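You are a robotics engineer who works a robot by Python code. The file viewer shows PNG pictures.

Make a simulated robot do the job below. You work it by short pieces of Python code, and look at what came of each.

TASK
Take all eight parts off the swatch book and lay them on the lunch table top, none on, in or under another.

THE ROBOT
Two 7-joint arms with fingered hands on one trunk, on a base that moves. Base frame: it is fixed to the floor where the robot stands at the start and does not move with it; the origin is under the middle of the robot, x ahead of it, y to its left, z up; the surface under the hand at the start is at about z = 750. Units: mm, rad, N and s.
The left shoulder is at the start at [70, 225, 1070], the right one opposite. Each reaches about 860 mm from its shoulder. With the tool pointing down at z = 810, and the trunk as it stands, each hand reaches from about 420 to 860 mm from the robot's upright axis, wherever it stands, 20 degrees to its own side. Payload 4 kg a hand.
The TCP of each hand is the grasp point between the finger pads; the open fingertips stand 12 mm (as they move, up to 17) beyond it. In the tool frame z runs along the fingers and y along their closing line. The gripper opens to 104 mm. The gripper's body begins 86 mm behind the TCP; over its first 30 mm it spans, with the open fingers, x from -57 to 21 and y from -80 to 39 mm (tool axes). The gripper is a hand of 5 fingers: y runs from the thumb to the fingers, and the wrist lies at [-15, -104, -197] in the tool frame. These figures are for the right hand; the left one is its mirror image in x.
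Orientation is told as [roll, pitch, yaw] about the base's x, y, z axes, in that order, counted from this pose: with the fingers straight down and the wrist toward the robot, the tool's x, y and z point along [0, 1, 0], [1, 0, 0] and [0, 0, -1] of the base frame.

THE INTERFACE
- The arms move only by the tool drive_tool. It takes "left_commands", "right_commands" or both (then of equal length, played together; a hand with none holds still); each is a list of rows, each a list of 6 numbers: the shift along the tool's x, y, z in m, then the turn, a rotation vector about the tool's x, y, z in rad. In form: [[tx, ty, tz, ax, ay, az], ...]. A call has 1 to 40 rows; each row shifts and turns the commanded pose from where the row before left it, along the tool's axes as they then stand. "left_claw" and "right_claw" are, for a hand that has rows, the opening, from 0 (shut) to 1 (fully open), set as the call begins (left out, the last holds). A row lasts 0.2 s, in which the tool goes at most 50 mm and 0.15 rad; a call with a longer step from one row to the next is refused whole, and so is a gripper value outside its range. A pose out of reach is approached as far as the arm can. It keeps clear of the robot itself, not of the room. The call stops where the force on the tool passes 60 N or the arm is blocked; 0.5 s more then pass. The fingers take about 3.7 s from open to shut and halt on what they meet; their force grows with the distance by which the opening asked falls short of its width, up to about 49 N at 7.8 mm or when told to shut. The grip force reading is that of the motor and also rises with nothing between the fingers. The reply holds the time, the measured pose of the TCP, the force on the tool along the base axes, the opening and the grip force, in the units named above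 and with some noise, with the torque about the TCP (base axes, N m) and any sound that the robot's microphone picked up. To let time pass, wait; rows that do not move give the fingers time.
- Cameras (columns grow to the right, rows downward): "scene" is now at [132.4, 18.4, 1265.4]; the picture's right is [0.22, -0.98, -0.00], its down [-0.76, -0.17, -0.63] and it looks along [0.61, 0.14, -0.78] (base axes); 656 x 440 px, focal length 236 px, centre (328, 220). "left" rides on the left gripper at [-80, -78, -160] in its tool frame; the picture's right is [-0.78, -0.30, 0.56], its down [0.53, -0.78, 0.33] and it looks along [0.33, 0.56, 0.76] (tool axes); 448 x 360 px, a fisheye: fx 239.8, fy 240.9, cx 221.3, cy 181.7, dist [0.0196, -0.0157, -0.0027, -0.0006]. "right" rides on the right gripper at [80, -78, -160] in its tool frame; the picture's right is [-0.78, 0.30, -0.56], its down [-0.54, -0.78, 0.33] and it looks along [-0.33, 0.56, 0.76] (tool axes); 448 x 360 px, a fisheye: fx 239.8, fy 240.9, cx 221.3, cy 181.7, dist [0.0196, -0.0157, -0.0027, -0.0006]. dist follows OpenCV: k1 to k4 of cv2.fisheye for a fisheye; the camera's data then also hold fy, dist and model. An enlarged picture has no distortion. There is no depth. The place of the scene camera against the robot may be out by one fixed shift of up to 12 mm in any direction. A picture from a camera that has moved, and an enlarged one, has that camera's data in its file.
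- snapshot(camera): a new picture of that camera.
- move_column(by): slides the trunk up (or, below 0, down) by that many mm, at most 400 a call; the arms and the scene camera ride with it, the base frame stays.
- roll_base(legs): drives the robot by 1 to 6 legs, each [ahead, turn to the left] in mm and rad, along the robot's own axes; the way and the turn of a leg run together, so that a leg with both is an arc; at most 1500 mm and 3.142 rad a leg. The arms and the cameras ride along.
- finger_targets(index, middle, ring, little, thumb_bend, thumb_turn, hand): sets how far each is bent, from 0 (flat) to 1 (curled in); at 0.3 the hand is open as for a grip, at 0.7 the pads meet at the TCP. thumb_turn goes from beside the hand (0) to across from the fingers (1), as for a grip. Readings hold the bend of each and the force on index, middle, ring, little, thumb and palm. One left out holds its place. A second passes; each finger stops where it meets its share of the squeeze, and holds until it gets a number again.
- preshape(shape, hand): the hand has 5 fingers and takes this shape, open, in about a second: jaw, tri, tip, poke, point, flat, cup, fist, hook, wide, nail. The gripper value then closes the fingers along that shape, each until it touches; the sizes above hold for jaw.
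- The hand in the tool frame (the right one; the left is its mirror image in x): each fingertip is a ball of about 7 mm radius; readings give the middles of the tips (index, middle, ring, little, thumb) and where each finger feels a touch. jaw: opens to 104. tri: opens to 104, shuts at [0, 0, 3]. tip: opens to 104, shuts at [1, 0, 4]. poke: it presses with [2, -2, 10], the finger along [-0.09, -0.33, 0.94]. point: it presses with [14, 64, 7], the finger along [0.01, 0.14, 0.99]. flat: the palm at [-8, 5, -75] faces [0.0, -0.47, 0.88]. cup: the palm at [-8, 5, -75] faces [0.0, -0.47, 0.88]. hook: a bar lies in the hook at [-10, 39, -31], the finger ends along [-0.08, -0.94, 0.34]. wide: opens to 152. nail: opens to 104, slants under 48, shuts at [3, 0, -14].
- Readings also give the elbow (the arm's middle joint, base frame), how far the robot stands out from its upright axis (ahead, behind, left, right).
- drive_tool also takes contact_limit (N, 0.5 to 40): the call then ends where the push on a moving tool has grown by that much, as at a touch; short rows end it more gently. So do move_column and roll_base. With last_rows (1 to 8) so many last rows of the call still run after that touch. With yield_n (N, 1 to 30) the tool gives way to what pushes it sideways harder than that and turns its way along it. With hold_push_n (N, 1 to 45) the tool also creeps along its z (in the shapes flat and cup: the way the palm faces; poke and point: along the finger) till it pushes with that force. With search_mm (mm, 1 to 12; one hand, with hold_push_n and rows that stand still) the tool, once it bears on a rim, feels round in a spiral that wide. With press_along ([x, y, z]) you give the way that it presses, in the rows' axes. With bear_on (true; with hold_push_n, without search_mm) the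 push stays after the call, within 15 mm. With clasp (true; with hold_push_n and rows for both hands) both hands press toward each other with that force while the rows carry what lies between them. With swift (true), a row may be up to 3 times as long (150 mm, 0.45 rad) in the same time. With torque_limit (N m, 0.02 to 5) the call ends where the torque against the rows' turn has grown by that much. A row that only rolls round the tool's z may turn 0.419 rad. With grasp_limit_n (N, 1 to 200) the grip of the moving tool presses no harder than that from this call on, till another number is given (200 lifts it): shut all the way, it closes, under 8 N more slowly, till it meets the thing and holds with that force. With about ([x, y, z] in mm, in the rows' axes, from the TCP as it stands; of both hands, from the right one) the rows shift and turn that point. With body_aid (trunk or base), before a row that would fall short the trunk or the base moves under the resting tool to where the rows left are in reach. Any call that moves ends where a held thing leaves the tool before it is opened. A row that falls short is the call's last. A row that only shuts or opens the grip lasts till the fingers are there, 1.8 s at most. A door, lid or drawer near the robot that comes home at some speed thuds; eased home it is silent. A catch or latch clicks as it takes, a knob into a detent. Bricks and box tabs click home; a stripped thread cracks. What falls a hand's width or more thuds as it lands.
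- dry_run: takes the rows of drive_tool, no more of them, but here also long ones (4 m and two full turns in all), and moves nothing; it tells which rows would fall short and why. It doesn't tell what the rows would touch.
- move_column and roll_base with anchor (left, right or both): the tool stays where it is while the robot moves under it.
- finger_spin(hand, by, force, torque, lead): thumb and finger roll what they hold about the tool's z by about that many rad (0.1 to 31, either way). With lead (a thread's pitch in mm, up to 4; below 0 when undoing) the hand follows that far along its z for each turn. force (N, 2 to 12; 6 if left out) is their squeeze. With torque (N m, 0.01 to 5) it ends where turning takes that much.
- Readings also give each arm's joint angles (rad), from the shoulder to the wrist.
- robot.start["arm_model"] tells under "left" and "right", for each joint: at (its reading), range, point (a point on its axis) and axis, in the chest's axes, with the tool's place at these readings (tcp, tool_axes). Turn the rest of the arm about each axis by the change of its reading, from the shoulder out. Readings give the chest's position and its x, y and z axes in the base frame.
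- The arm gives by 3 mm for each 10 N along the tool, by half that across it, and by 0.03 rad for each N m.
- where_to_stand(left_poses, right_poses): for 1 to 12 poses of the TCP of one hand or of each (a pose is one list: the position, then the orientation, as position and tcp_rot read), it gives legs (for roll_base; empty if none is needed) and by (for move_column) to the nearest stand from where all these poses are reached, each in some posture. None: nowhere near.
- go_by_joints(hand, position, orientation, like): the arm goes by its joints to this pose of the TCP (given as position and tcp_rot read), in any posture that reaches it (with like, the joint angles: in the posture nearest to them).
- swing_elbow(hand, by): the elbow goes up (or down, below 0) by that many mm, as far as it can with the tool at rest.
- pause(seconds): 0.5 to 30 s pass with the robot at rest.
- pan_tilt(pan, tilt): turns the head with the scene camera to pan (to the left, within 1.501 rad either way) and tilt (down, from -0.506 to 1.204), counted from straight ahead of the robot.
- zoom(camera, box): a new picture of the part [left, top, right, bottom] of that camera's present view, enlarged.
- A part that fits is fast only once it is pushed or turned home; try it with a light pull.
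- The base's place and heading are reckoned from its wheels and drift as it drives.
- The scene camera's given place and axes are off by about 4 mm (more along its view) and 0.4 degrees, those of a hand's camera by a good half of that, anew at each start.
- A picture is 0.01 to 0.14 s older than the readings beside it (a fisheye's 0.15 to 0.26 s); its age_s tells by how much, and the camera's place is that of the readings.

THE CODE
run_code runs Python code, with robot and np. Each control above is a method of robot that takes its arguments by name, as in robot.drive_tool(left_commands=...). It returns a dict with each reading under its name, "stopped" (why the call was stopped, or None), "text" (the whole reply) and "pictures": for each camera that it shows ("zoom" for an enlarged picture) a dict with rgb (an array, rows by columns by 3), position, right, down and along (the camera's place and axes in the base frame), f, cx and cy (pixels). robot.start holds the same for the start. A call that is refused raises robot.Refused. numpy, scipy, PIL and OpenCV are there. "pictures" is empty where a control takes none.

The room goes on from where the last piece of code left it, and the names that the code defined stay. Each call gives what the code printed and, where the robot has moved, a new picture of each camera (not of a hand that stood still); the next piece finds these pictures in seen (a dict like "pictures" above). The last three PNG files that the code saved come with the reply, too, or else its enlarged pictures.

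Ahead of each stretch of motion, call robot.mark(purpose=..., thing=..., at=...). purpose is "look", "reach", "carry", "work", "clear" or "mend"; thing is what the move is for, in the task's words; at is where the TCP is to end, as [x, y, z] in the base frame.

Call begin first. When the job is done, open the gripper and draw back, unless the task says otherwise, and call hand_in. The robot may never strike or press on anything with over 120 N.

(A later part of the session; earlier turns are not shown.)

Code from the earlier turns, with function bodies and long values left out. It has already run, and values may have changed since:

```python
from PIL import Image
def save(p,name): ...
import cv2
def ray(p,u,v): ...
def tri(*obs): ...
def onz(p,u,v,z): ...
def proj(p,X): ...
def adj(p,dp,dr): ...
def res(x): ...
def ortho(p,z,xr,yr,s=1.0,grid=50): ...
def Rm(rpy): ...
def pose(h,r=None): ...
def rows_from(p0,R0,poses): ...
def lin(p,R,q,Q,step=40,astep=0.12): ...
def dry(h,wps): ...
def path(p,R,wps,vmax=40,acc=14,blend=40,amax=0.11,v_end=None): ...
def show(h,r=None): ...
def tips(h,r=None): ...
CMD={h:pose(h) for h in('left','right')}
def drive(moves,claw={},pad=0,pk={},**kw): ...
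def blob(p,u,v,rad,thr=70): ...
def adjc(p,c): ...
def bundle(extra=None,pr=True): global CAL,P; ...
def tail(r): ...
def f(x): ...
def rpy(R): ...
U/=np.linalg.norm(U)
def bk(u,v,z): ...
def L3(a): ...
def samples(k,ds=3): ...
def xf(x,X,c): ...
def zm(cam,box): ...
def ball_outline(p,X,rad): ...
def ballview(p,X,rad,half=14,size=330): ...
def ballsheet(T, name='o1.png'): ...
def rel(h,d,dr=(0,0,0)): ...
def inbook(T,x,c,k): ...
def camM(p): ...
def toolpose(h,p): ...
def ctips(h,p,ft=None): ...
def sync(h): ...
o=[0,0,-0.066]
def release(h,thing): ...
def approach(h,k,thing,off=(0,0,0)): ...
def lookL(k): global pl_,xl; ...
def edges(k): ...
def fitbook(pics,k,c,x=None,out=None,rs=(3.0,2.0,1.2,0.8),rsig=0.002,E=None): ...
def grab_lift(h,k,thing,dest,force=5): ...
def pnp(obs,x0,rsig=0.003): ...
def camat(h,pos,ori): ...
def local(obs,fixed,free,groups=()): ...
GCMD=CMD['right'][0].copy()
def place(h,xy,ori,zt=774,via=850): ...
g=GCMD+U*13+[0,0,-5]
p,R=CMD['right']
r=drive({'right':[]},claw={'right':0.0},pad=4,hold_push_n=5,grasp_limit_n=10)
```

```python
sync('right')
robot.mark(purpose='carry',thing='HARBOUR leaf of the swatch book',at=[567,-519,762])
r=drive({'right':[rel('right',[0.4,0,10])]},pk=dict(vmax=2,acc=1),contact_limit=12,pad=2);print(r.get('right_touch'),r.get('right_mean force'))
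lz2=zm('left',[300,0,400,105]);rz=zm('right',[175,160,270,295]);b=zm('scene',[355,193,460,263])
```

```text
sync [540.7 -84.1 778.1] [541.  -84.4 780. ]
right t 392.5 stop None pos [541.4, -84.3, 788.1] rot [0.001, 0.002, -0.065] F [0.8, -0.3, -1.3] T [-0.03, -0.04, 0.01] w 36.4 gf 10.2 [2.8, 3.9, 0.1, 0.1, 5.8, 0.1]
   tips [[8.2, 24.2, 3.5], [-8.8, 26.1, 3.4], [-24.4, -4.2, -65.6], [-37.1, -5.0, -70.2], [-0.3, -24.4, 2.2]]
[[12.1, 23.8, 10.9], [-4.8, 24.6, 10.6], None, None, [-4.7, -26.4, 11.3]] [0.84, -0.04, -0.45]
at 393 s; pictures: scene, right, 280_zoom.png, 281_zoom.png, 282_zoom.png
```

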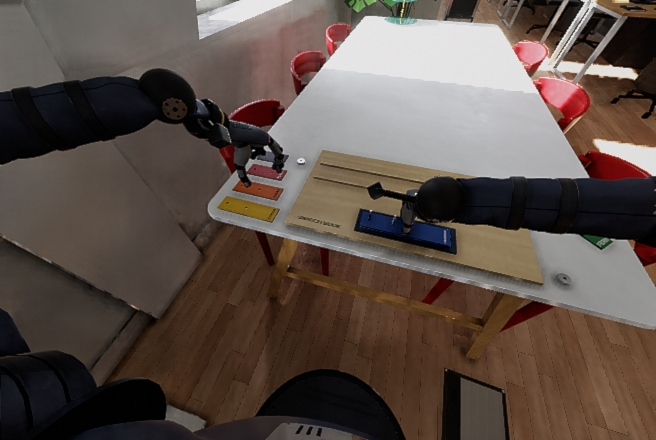

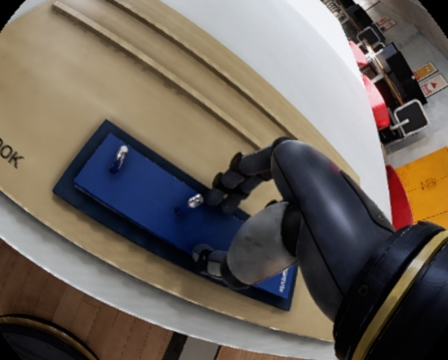

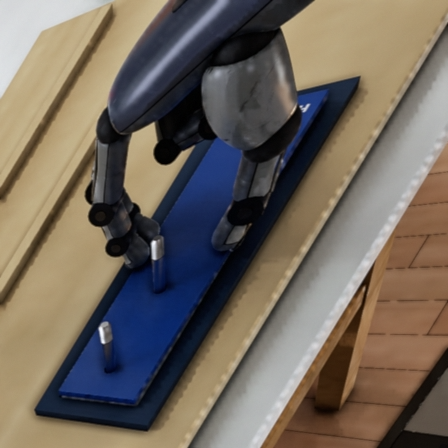

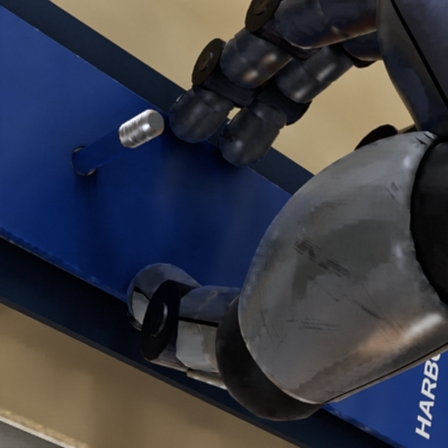

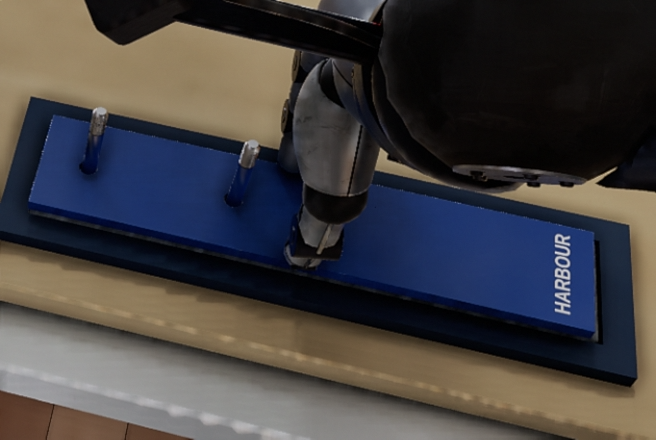

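```python
import os
print([f for f in sorted(os.listdir('.')) if f[:2] in('27','28')])
n1=zm('left',[315,5,390,65]);n2=zm('scene',[380,205,440,245])
A=np.array(Image.open('274_zoom.png').convert('RGB'));B=np.array(Image.open('276_zoom.png').convert('RGB'))
def up(im,box,k=4,g=0.55):
    x0,y0,x1,y1=box;i=cv2.resize(im[y0:y1,x0:x1],None,fx=k,fy=k,interpolation=cv2.INTER_CUBIC);return np.clip((i/255.)**g*330,0,255).astype(np.uint8)
Image.fromarray(np.vstack([up(A,(60,240,310,380)),up(n1['rgb'],(60,240,310,380))])).save('o1.png')
Image.fromarray(np.vstack([up(B,(90,190,340,420),3),up(n2['rgb'],(90,190,340,420),3)])).save('o2.png')
print(robot.dry_run(right_commands=[[0]*6])['text'])
```

```text
[]
Traceback (most recent call last):
  File "code70", line 5, in <module>
    A=np.array(Image.open('274_zoom.png').convert('RGB'));B=np.array(Image.open('276_zoom.png').convert('RGB'))
               ~~~~~~~~~~^^^^^^^^^^^^^^^^
FileNotFoundError: [Errno 2] No such file or directory: '274_zoom.png'
at 393 s; pictures: 284_zoom.png, 285_zoom.png
```

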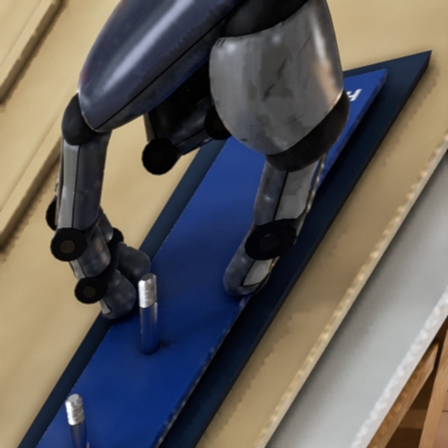

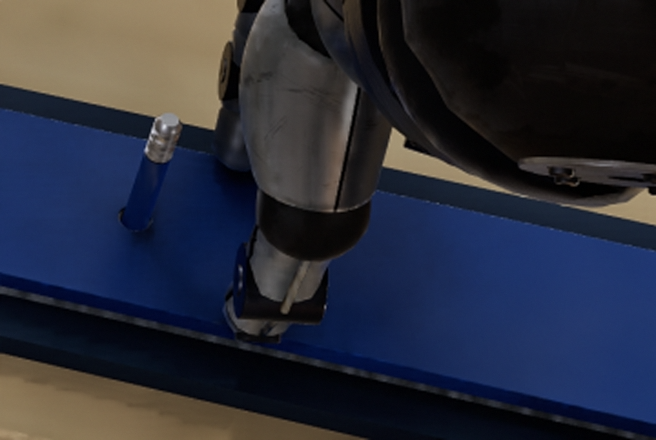

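```python
def up(im,box,k=4,g=0.55):
    x0,y0,x1,y1=box;i=cv2.resize(im[y0:y1,x0:x1],None,fx=k,fy=k,interpolation=cv2.INTER_CUBIC);return np.clip((i/255.)**g*330,0,255).astype(np.uint8)
def avg(cam,box,n=4):
    ps=[zm(cam,box) for _ in range(n)];p=dict(ps[0]);p['rgb']=np.mean([q['rgb'] for q in ps],0).astype(np.uint8);return p
n1=avg('left',[315,5,390,65]);n2=avg('scene',[380,205,440,245]);n3=avg('right',[180,235,240,290])
Image.fromarray(up(n1['rgb'],(60,220,310,370),4)).save('o1.png')
Image.fromarray(up(n2['rgb'],(170,260,360,390),5)).save('o2.png')
Image.fromarray(up(n3['rgb'],(0,0,448,448),2)).save('o3.png')
```

```text
at 393 s; pictures: o1.png, o2.png, o3.png
```

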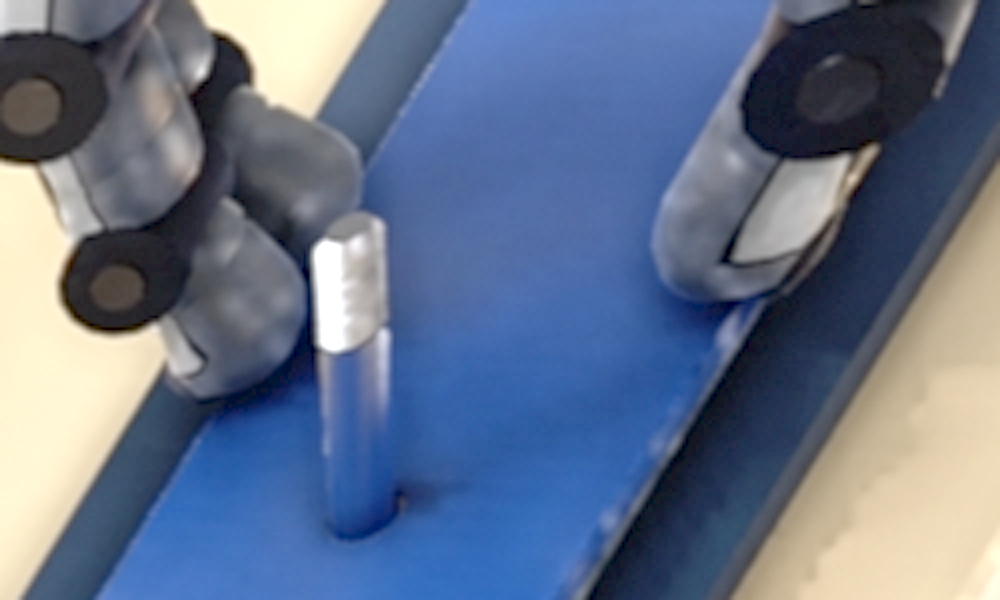

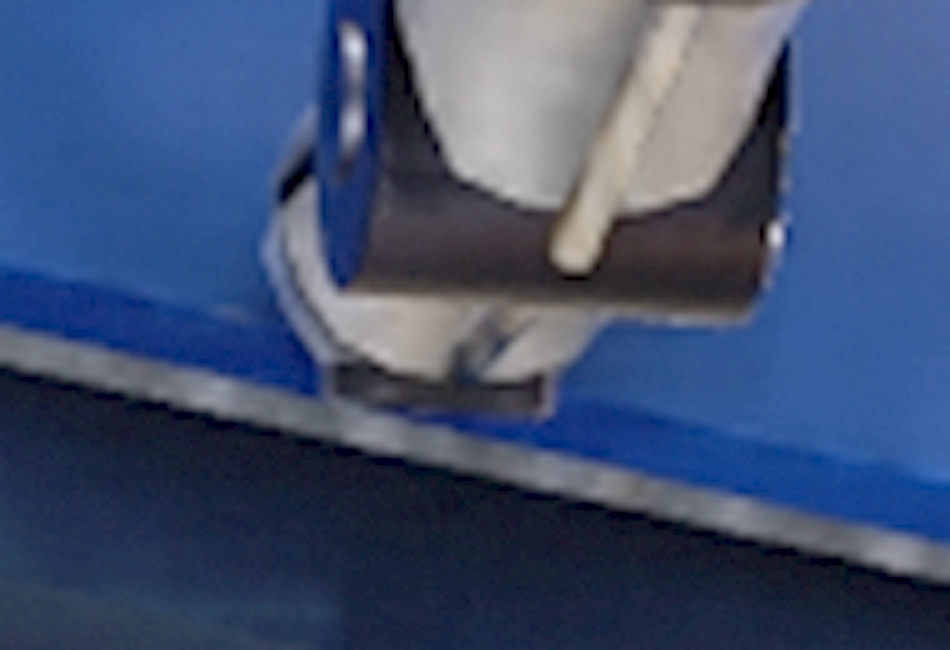

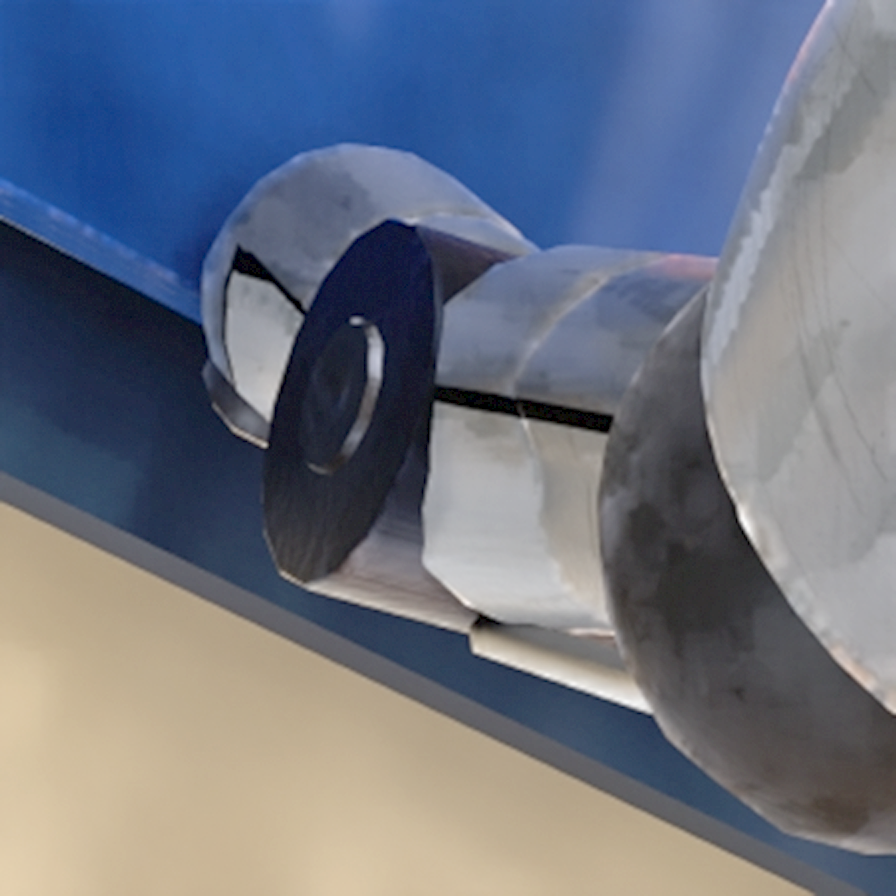

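```python
ref=zm('right',[45,105,215,260]);ref2=zm('right',[235,245,305,315])
r=drive({'right':[rel('right',[0.2,0,20])]},pk=dict(vmax=2,acc=1),contact_limit=4,pad=2);print(r.get('right_touch'),r.get('right_mean force'))
n=zm('right',[45,105,215,260]);n2=zm('right',[235,245,305,315]);lz2=zm('left',[300,0,400,105]);b=zm('scene',[355,190,460,260])
Image.fromarray(np.vstack([np.hstack([up(ref['rgb'],(0,0,448,448),1),up(n['rgb'],(0,0,448,448),1)]),np.hstack([up(ref2['rgb'],(0,0,448,448),1),up(n2['rgb'],(0,0,448,448),1)])])).save('o1.png');save(lz2,'o2.png');save(b,'o3.png')
```

```text
right t 395.5 stop None pos [542.3, -83.8, 807.7] rot [-0.001, 0.002, -0.065] F [1.0, -0.6, -0.6] T [0.04, -0.04, -0.03] w 36.4 gf 10.4 [2.6, 4.3, 0.0, 0.0, 5.5, 0.0]
   tips [[8.2, 24.2, 3.5], [-8.8, 26.1, 3.4], [-24.4, -4.2, -65.6], [-37.1, -5.0, -70.2], [-0.8, -23.4, 2.5]]
[[12.5, 24.1, 11.3], [-4.0, 24.4, 10.4], None, None, [-6.2, -26.0, 10.8]] [1.36, -0.61, -0.51]
at 396 s; pictures: scene, right, o1.png, o2.png, o3.png
```

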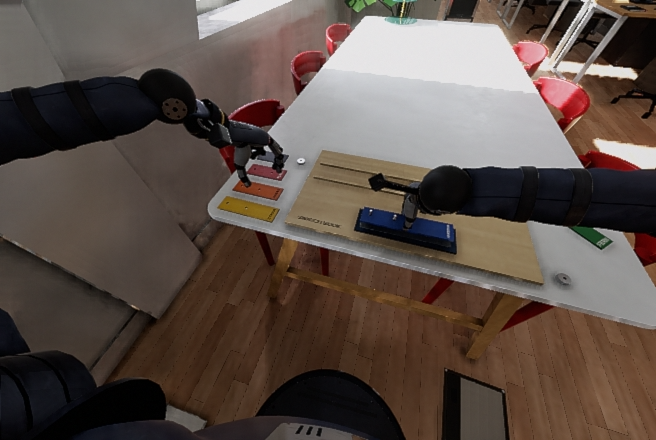

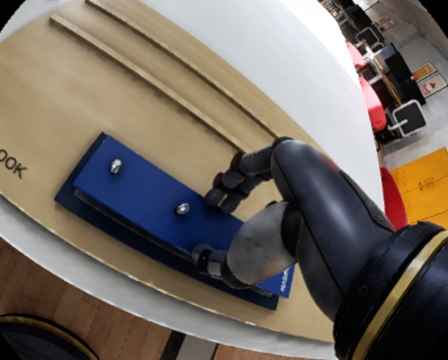

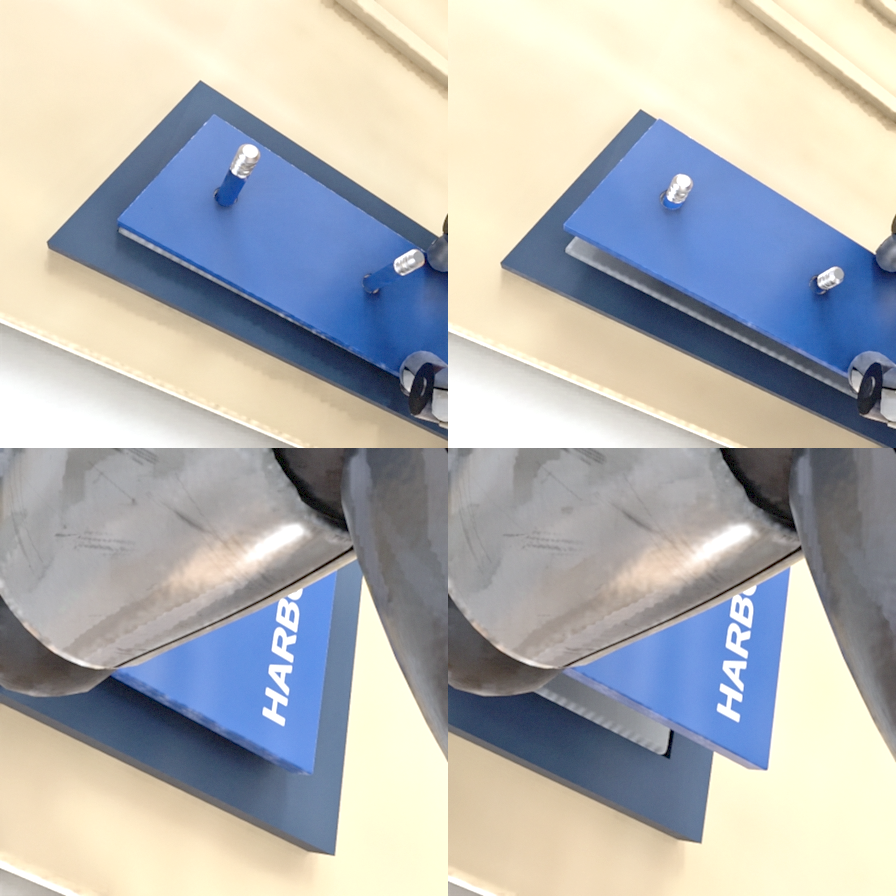

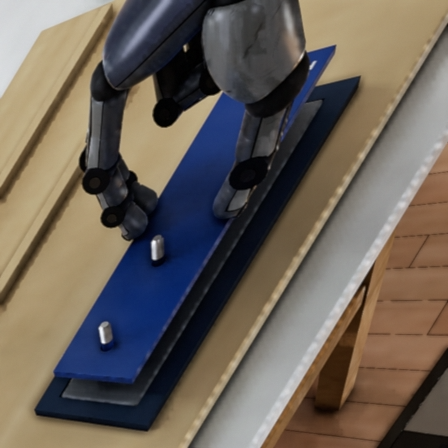

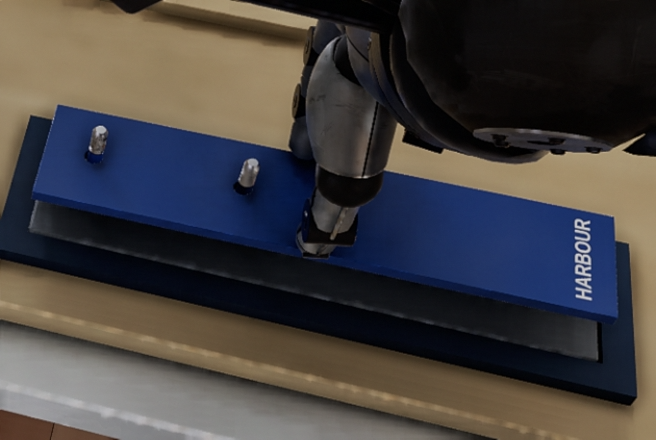

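```python
r=drive({'right':[rel('right',[0.7,-0.4,3]),rel('right',[0.7,-0.4,33])]},pk=dict(vmax=2.5,acc=1,blend=2),contact_limit=4);print(r.get('right_touch'),r.get('right_mean force'))
ref,ref2=n,n2
n=zm('right',[45,105,215,260]);n2=zm('right',[235,245,305,315]);lz2=zm('left',[295,0,400,105]);b=zm('scene',[355,180,465,253])
Image.fromarray(np.vstack([np.hstack([up(ref['rgb'],(0,0,448,448),1),up(n['rgb'],(0,0,448,448),1)]),np.hstack([up(ref2['rgb'],(0,0,448,448),1),up(n2['rgb'],(0,0,448,448),1)])])).save('o1.png');save(lz2,'o2.png');save(b,'o3.png')
```

```text
right t 399.0 stop None pos [542.5, -84.1, 841.8] rot [0.001, 0.002, -0.063] F [-0.1, -0.2, -0.5] T [0.01, -0.02, 0.0] w 36.4 gf 9.3 [2.4, 3.8, 0.0, 0.0, 5.8, 0.1]
   tips [[8.2, 24.2, 3.5], [-8.8, 26.1, 3.4], [-24.4, -4.2, -65.6], [-37.1, -5.0, -70.2], [-0.8, -23.4, 2.5]]
[[12.6, 24.3, 11.2], [-5.5, 23.9, 11.2], None, None, [-5.7, -25.7, 10.6]] None
at 399 s; pictures: scene, right, o1.png, o2.png, o3.png
```

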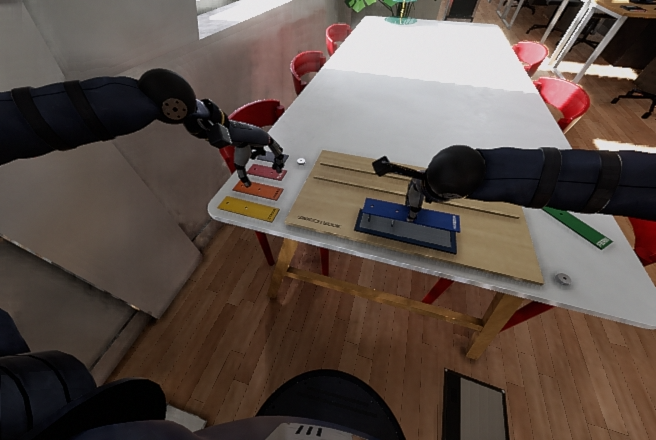

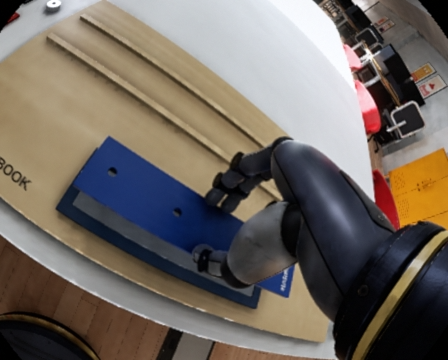

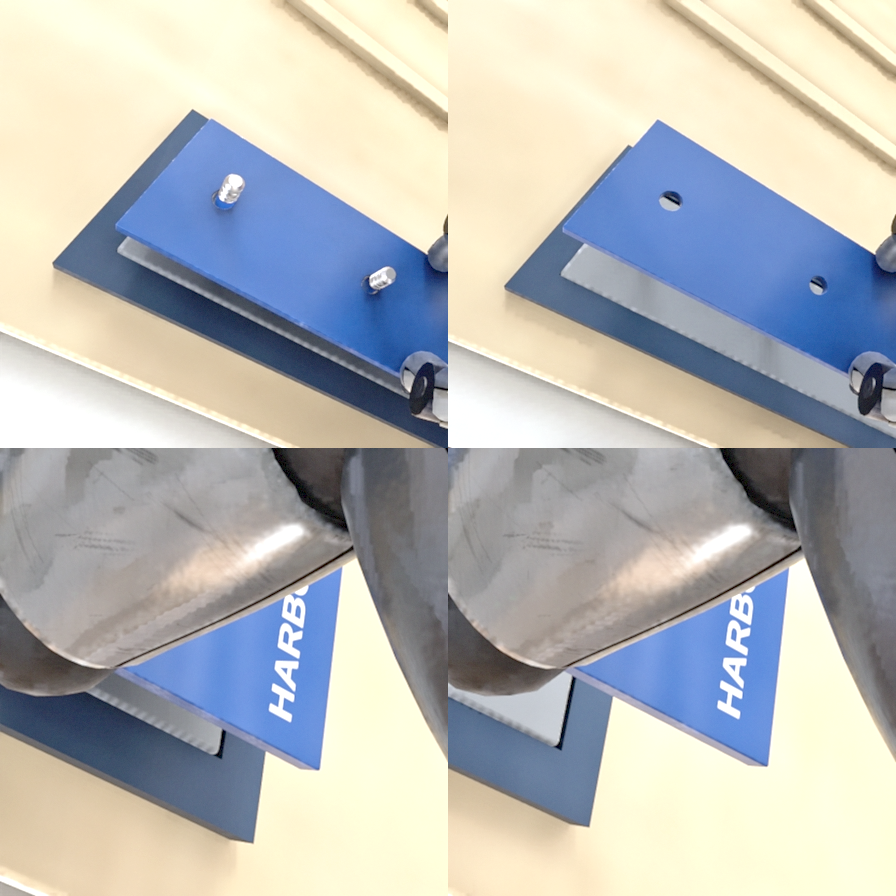

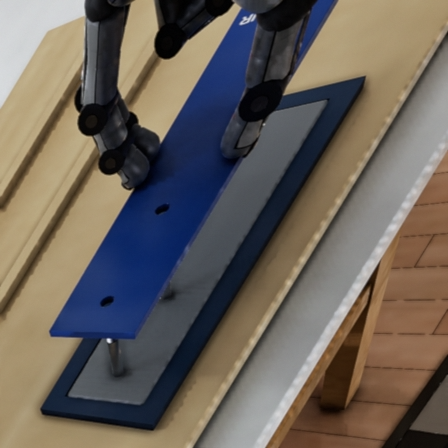

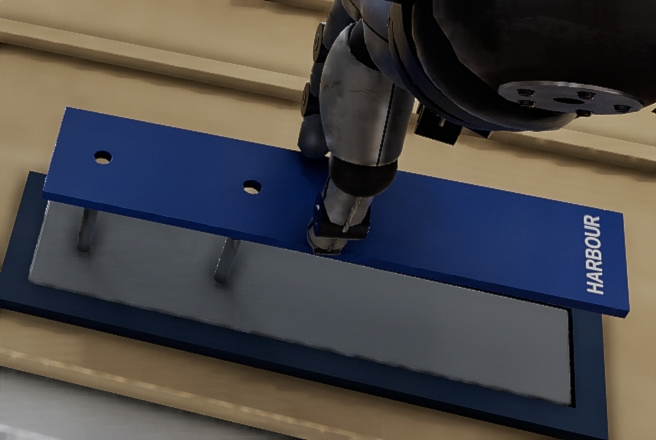

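```python
FL=tri((lz2,50,332),(b,67,107),(n,210,120));NL=tri((lz2,136,333),(b,43,191),(n,115,228));NR=tri((b,629,311),(n2,321,317));print(FL,NL,NR)
tilt=float(np.clip((NR[0][2]-NL[0][2])/220-0.006,0,0.04));print(tilt)
o4=[tilt,0,-0.85];p,R=CMD['right']
wp=[([p[0]-2,-205,p[2]+2],[tilt/2,0,-0.15]),([560,-380,808],[tilt,0,-0.6]),([567,-519,803],o4),([567,-519,778],o4)]
d=dry('right',wp+[([567,-519,763],o4)]);print(d)
if 'every row' in d:
    r=drive({'right':wp},pk=dict(vmax=22,acc=4,blend=25,amax=0.06));print(r.get('right_touch'))
    if not r['stopped']:
        r=drive({'right':[([567,-519,762],o4)]},pk=dict(vmax=2,acc=3),contact_limit=2.5);print(r.get('right_touch'))
a=zm('right',[50,80,330,330]);b=zm('scene',[490,180,656,310])
```

```text
(array([573.4,  23.8, 826.8]), [2.1, 1.4, 2.3]) (array([523.2,  27.2, 827.9]), [1.6, 1.3, 1.8]) (array([ 510.2, -194.7,  834.9]), [1.4, 1.4])
0.025818181818181817
every row is in reach
right fingertips at the last pose, as now bent (base frame): [[588.0, -533.0, 758.0], [576.0, -545.0, 758.0], [543.0, -534.0, 826.0], [533.0, -542.0, 831.0], [550.0, -502.0, 760.0]]
right t 404.4 stop None pos [566.7, -519.8, 775.8] rot [0.026, 0.001, -0.85] F [0.4, -0.7, -0.2] T [0.01, -0.01, 0.0] w 36.4 gf 10.1 [2.4, 3.7, 0.0, 0.0, 6.0, 0.0]
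   tips [[8.2, 24.2, 3.5], [-8.8, 26.1, 3.4], [-24.4, -4.2, -65.6], [-37.1, -5.0, -70.2], [-0.8, -23.4, 2.5]]
[[11.7, 23.7, 11.0], [-5.8, 23.8, 11.7], None, None, [-5.8, -26.0, 11.8]]
right t 406.5 stop stopped in row 8 (right hand): the force on the tool changed by as much as was asked; the commanded pose now lies on the row's line, as far along as the tool got pos [567.0, -518.6, 765.3] rot [0.026, 0.0, -0.85] F [-0.1, -0.5, 0.3] T [-0.04, -0.05, -0.02] w 36.4 gf 10.0 [2.5, 4.2, 0.0, 0.1, 6.0, 0.0]
   tips [[7.9, 23.5, 4.1], [-7.9, 26.5, 3.3], [-24.4, -4.2, -65.6], [-37.1, -5.0, -70.2], [0.3, -24.4, 1.6]]
[[11.5, 24.4, 10.5], [-5.4, 24.4, 10.8], None, None, [-6.3, -26.4, 10.9]]
at 407 s; pictures: scene, right, 315_zoom.png, 316_zoom.png
```

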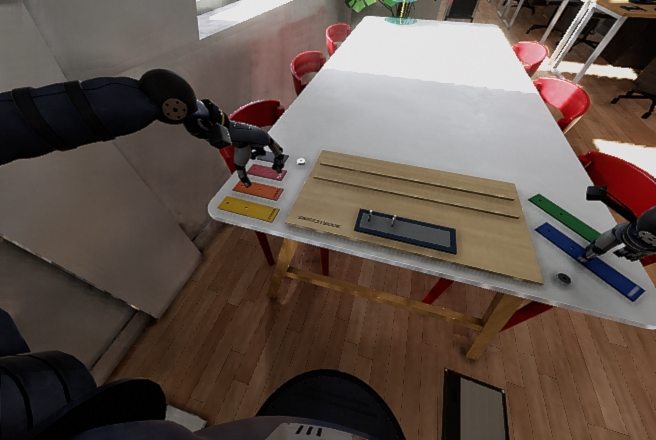

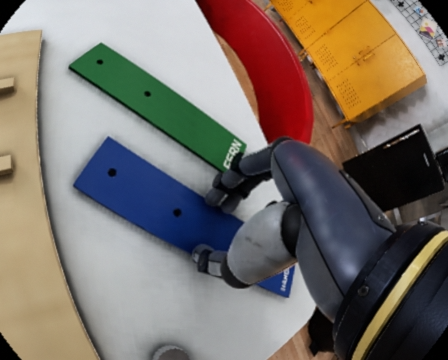

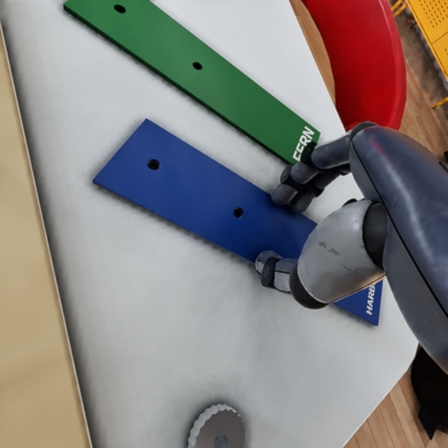

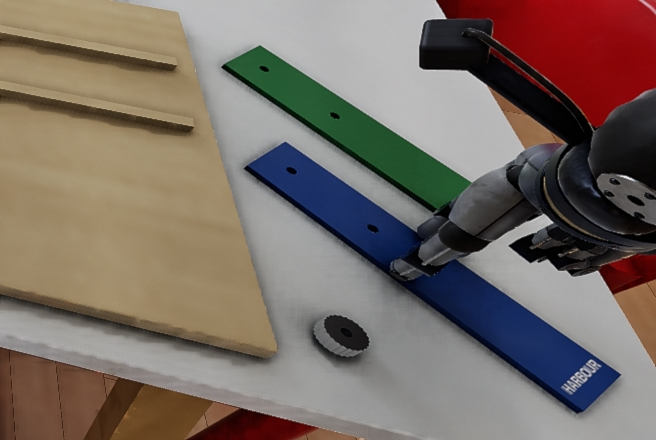

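```python
robot.mark(purpose='clear',thing='HARBOUR leaf of the swatch book',at=[550,-450,930])
drive({'right':[]},claw={'right':60/104},pad=3)
r=drive({'right':[([567,-519,830],o4),([550,-450,930],[0,0,-0.6])]},claw={'right':1.0},pk=dict(vmax=40,acc=14))
a=zm('scene',[195,130,335,235]);b=zm('scene',[490,180,656,320]);l=zm('left',[140,140,330,355])
```

```text
right t 407.9 stop None pos [564.9, -518.7, 764.8] rot [0.026, 0.001, -0.85] F [0.2, 0.0, -0.1] T [-0.01, 0.03, -0.01] w 61.9 gf 0.1 [0.0, 0.0, 0.0, 0.1, 0.0, 0.1]
   tips [[8.0, 36.4, 3.9], [-8.3, 36.9, 3.6], [-25.4, -7.0, -56.1], [-36.2, -8.5, -62.2], [0.0, -38.9, 2.8]]
right t 410.0 stop None pos [547.7, -451.5, 929.9] rot [0.003, 0.0, -0.599] F [0.2, -0.7, 1.3] T [0.04, 0.03, -0.01] w 96.5 gf 0.0 [0.0, 0.1, 0.0, 0.1, 0.1, 0.0]
   tips [[7.7, 58.1, 3.0], [-8.9, 58.0, 4.9], [-25.4, -7.0, -56.1], [-36.2, -8.5, -62.2], [-0.2, -58.5, 2.0]]
at 410 s; pictures: scene, right, 320_zoom.png, 321_zoom.png, 322_zoom.png
```

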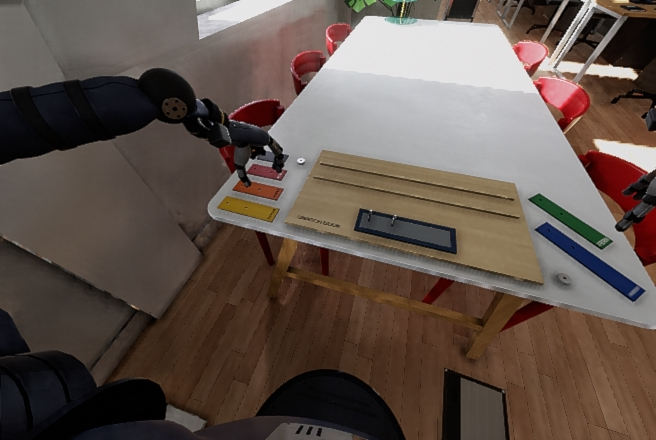

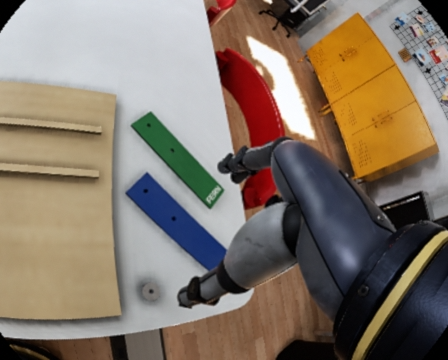

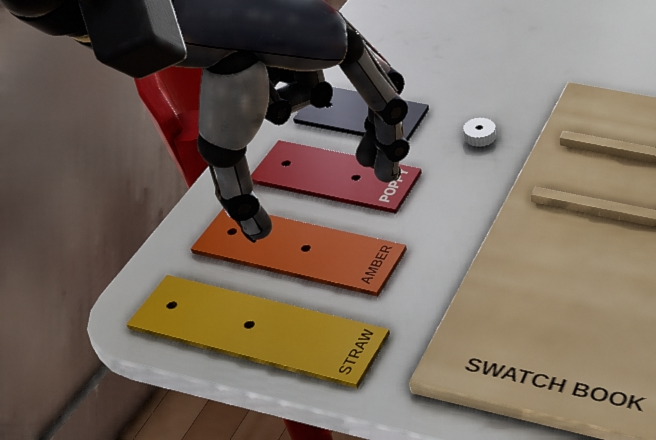

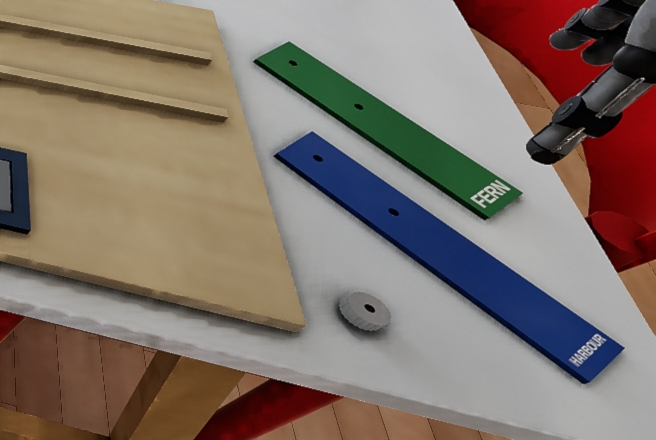

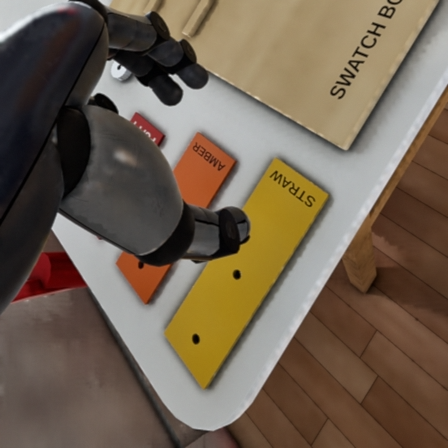

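Request:
hand_in()

```text
Handed in.
```

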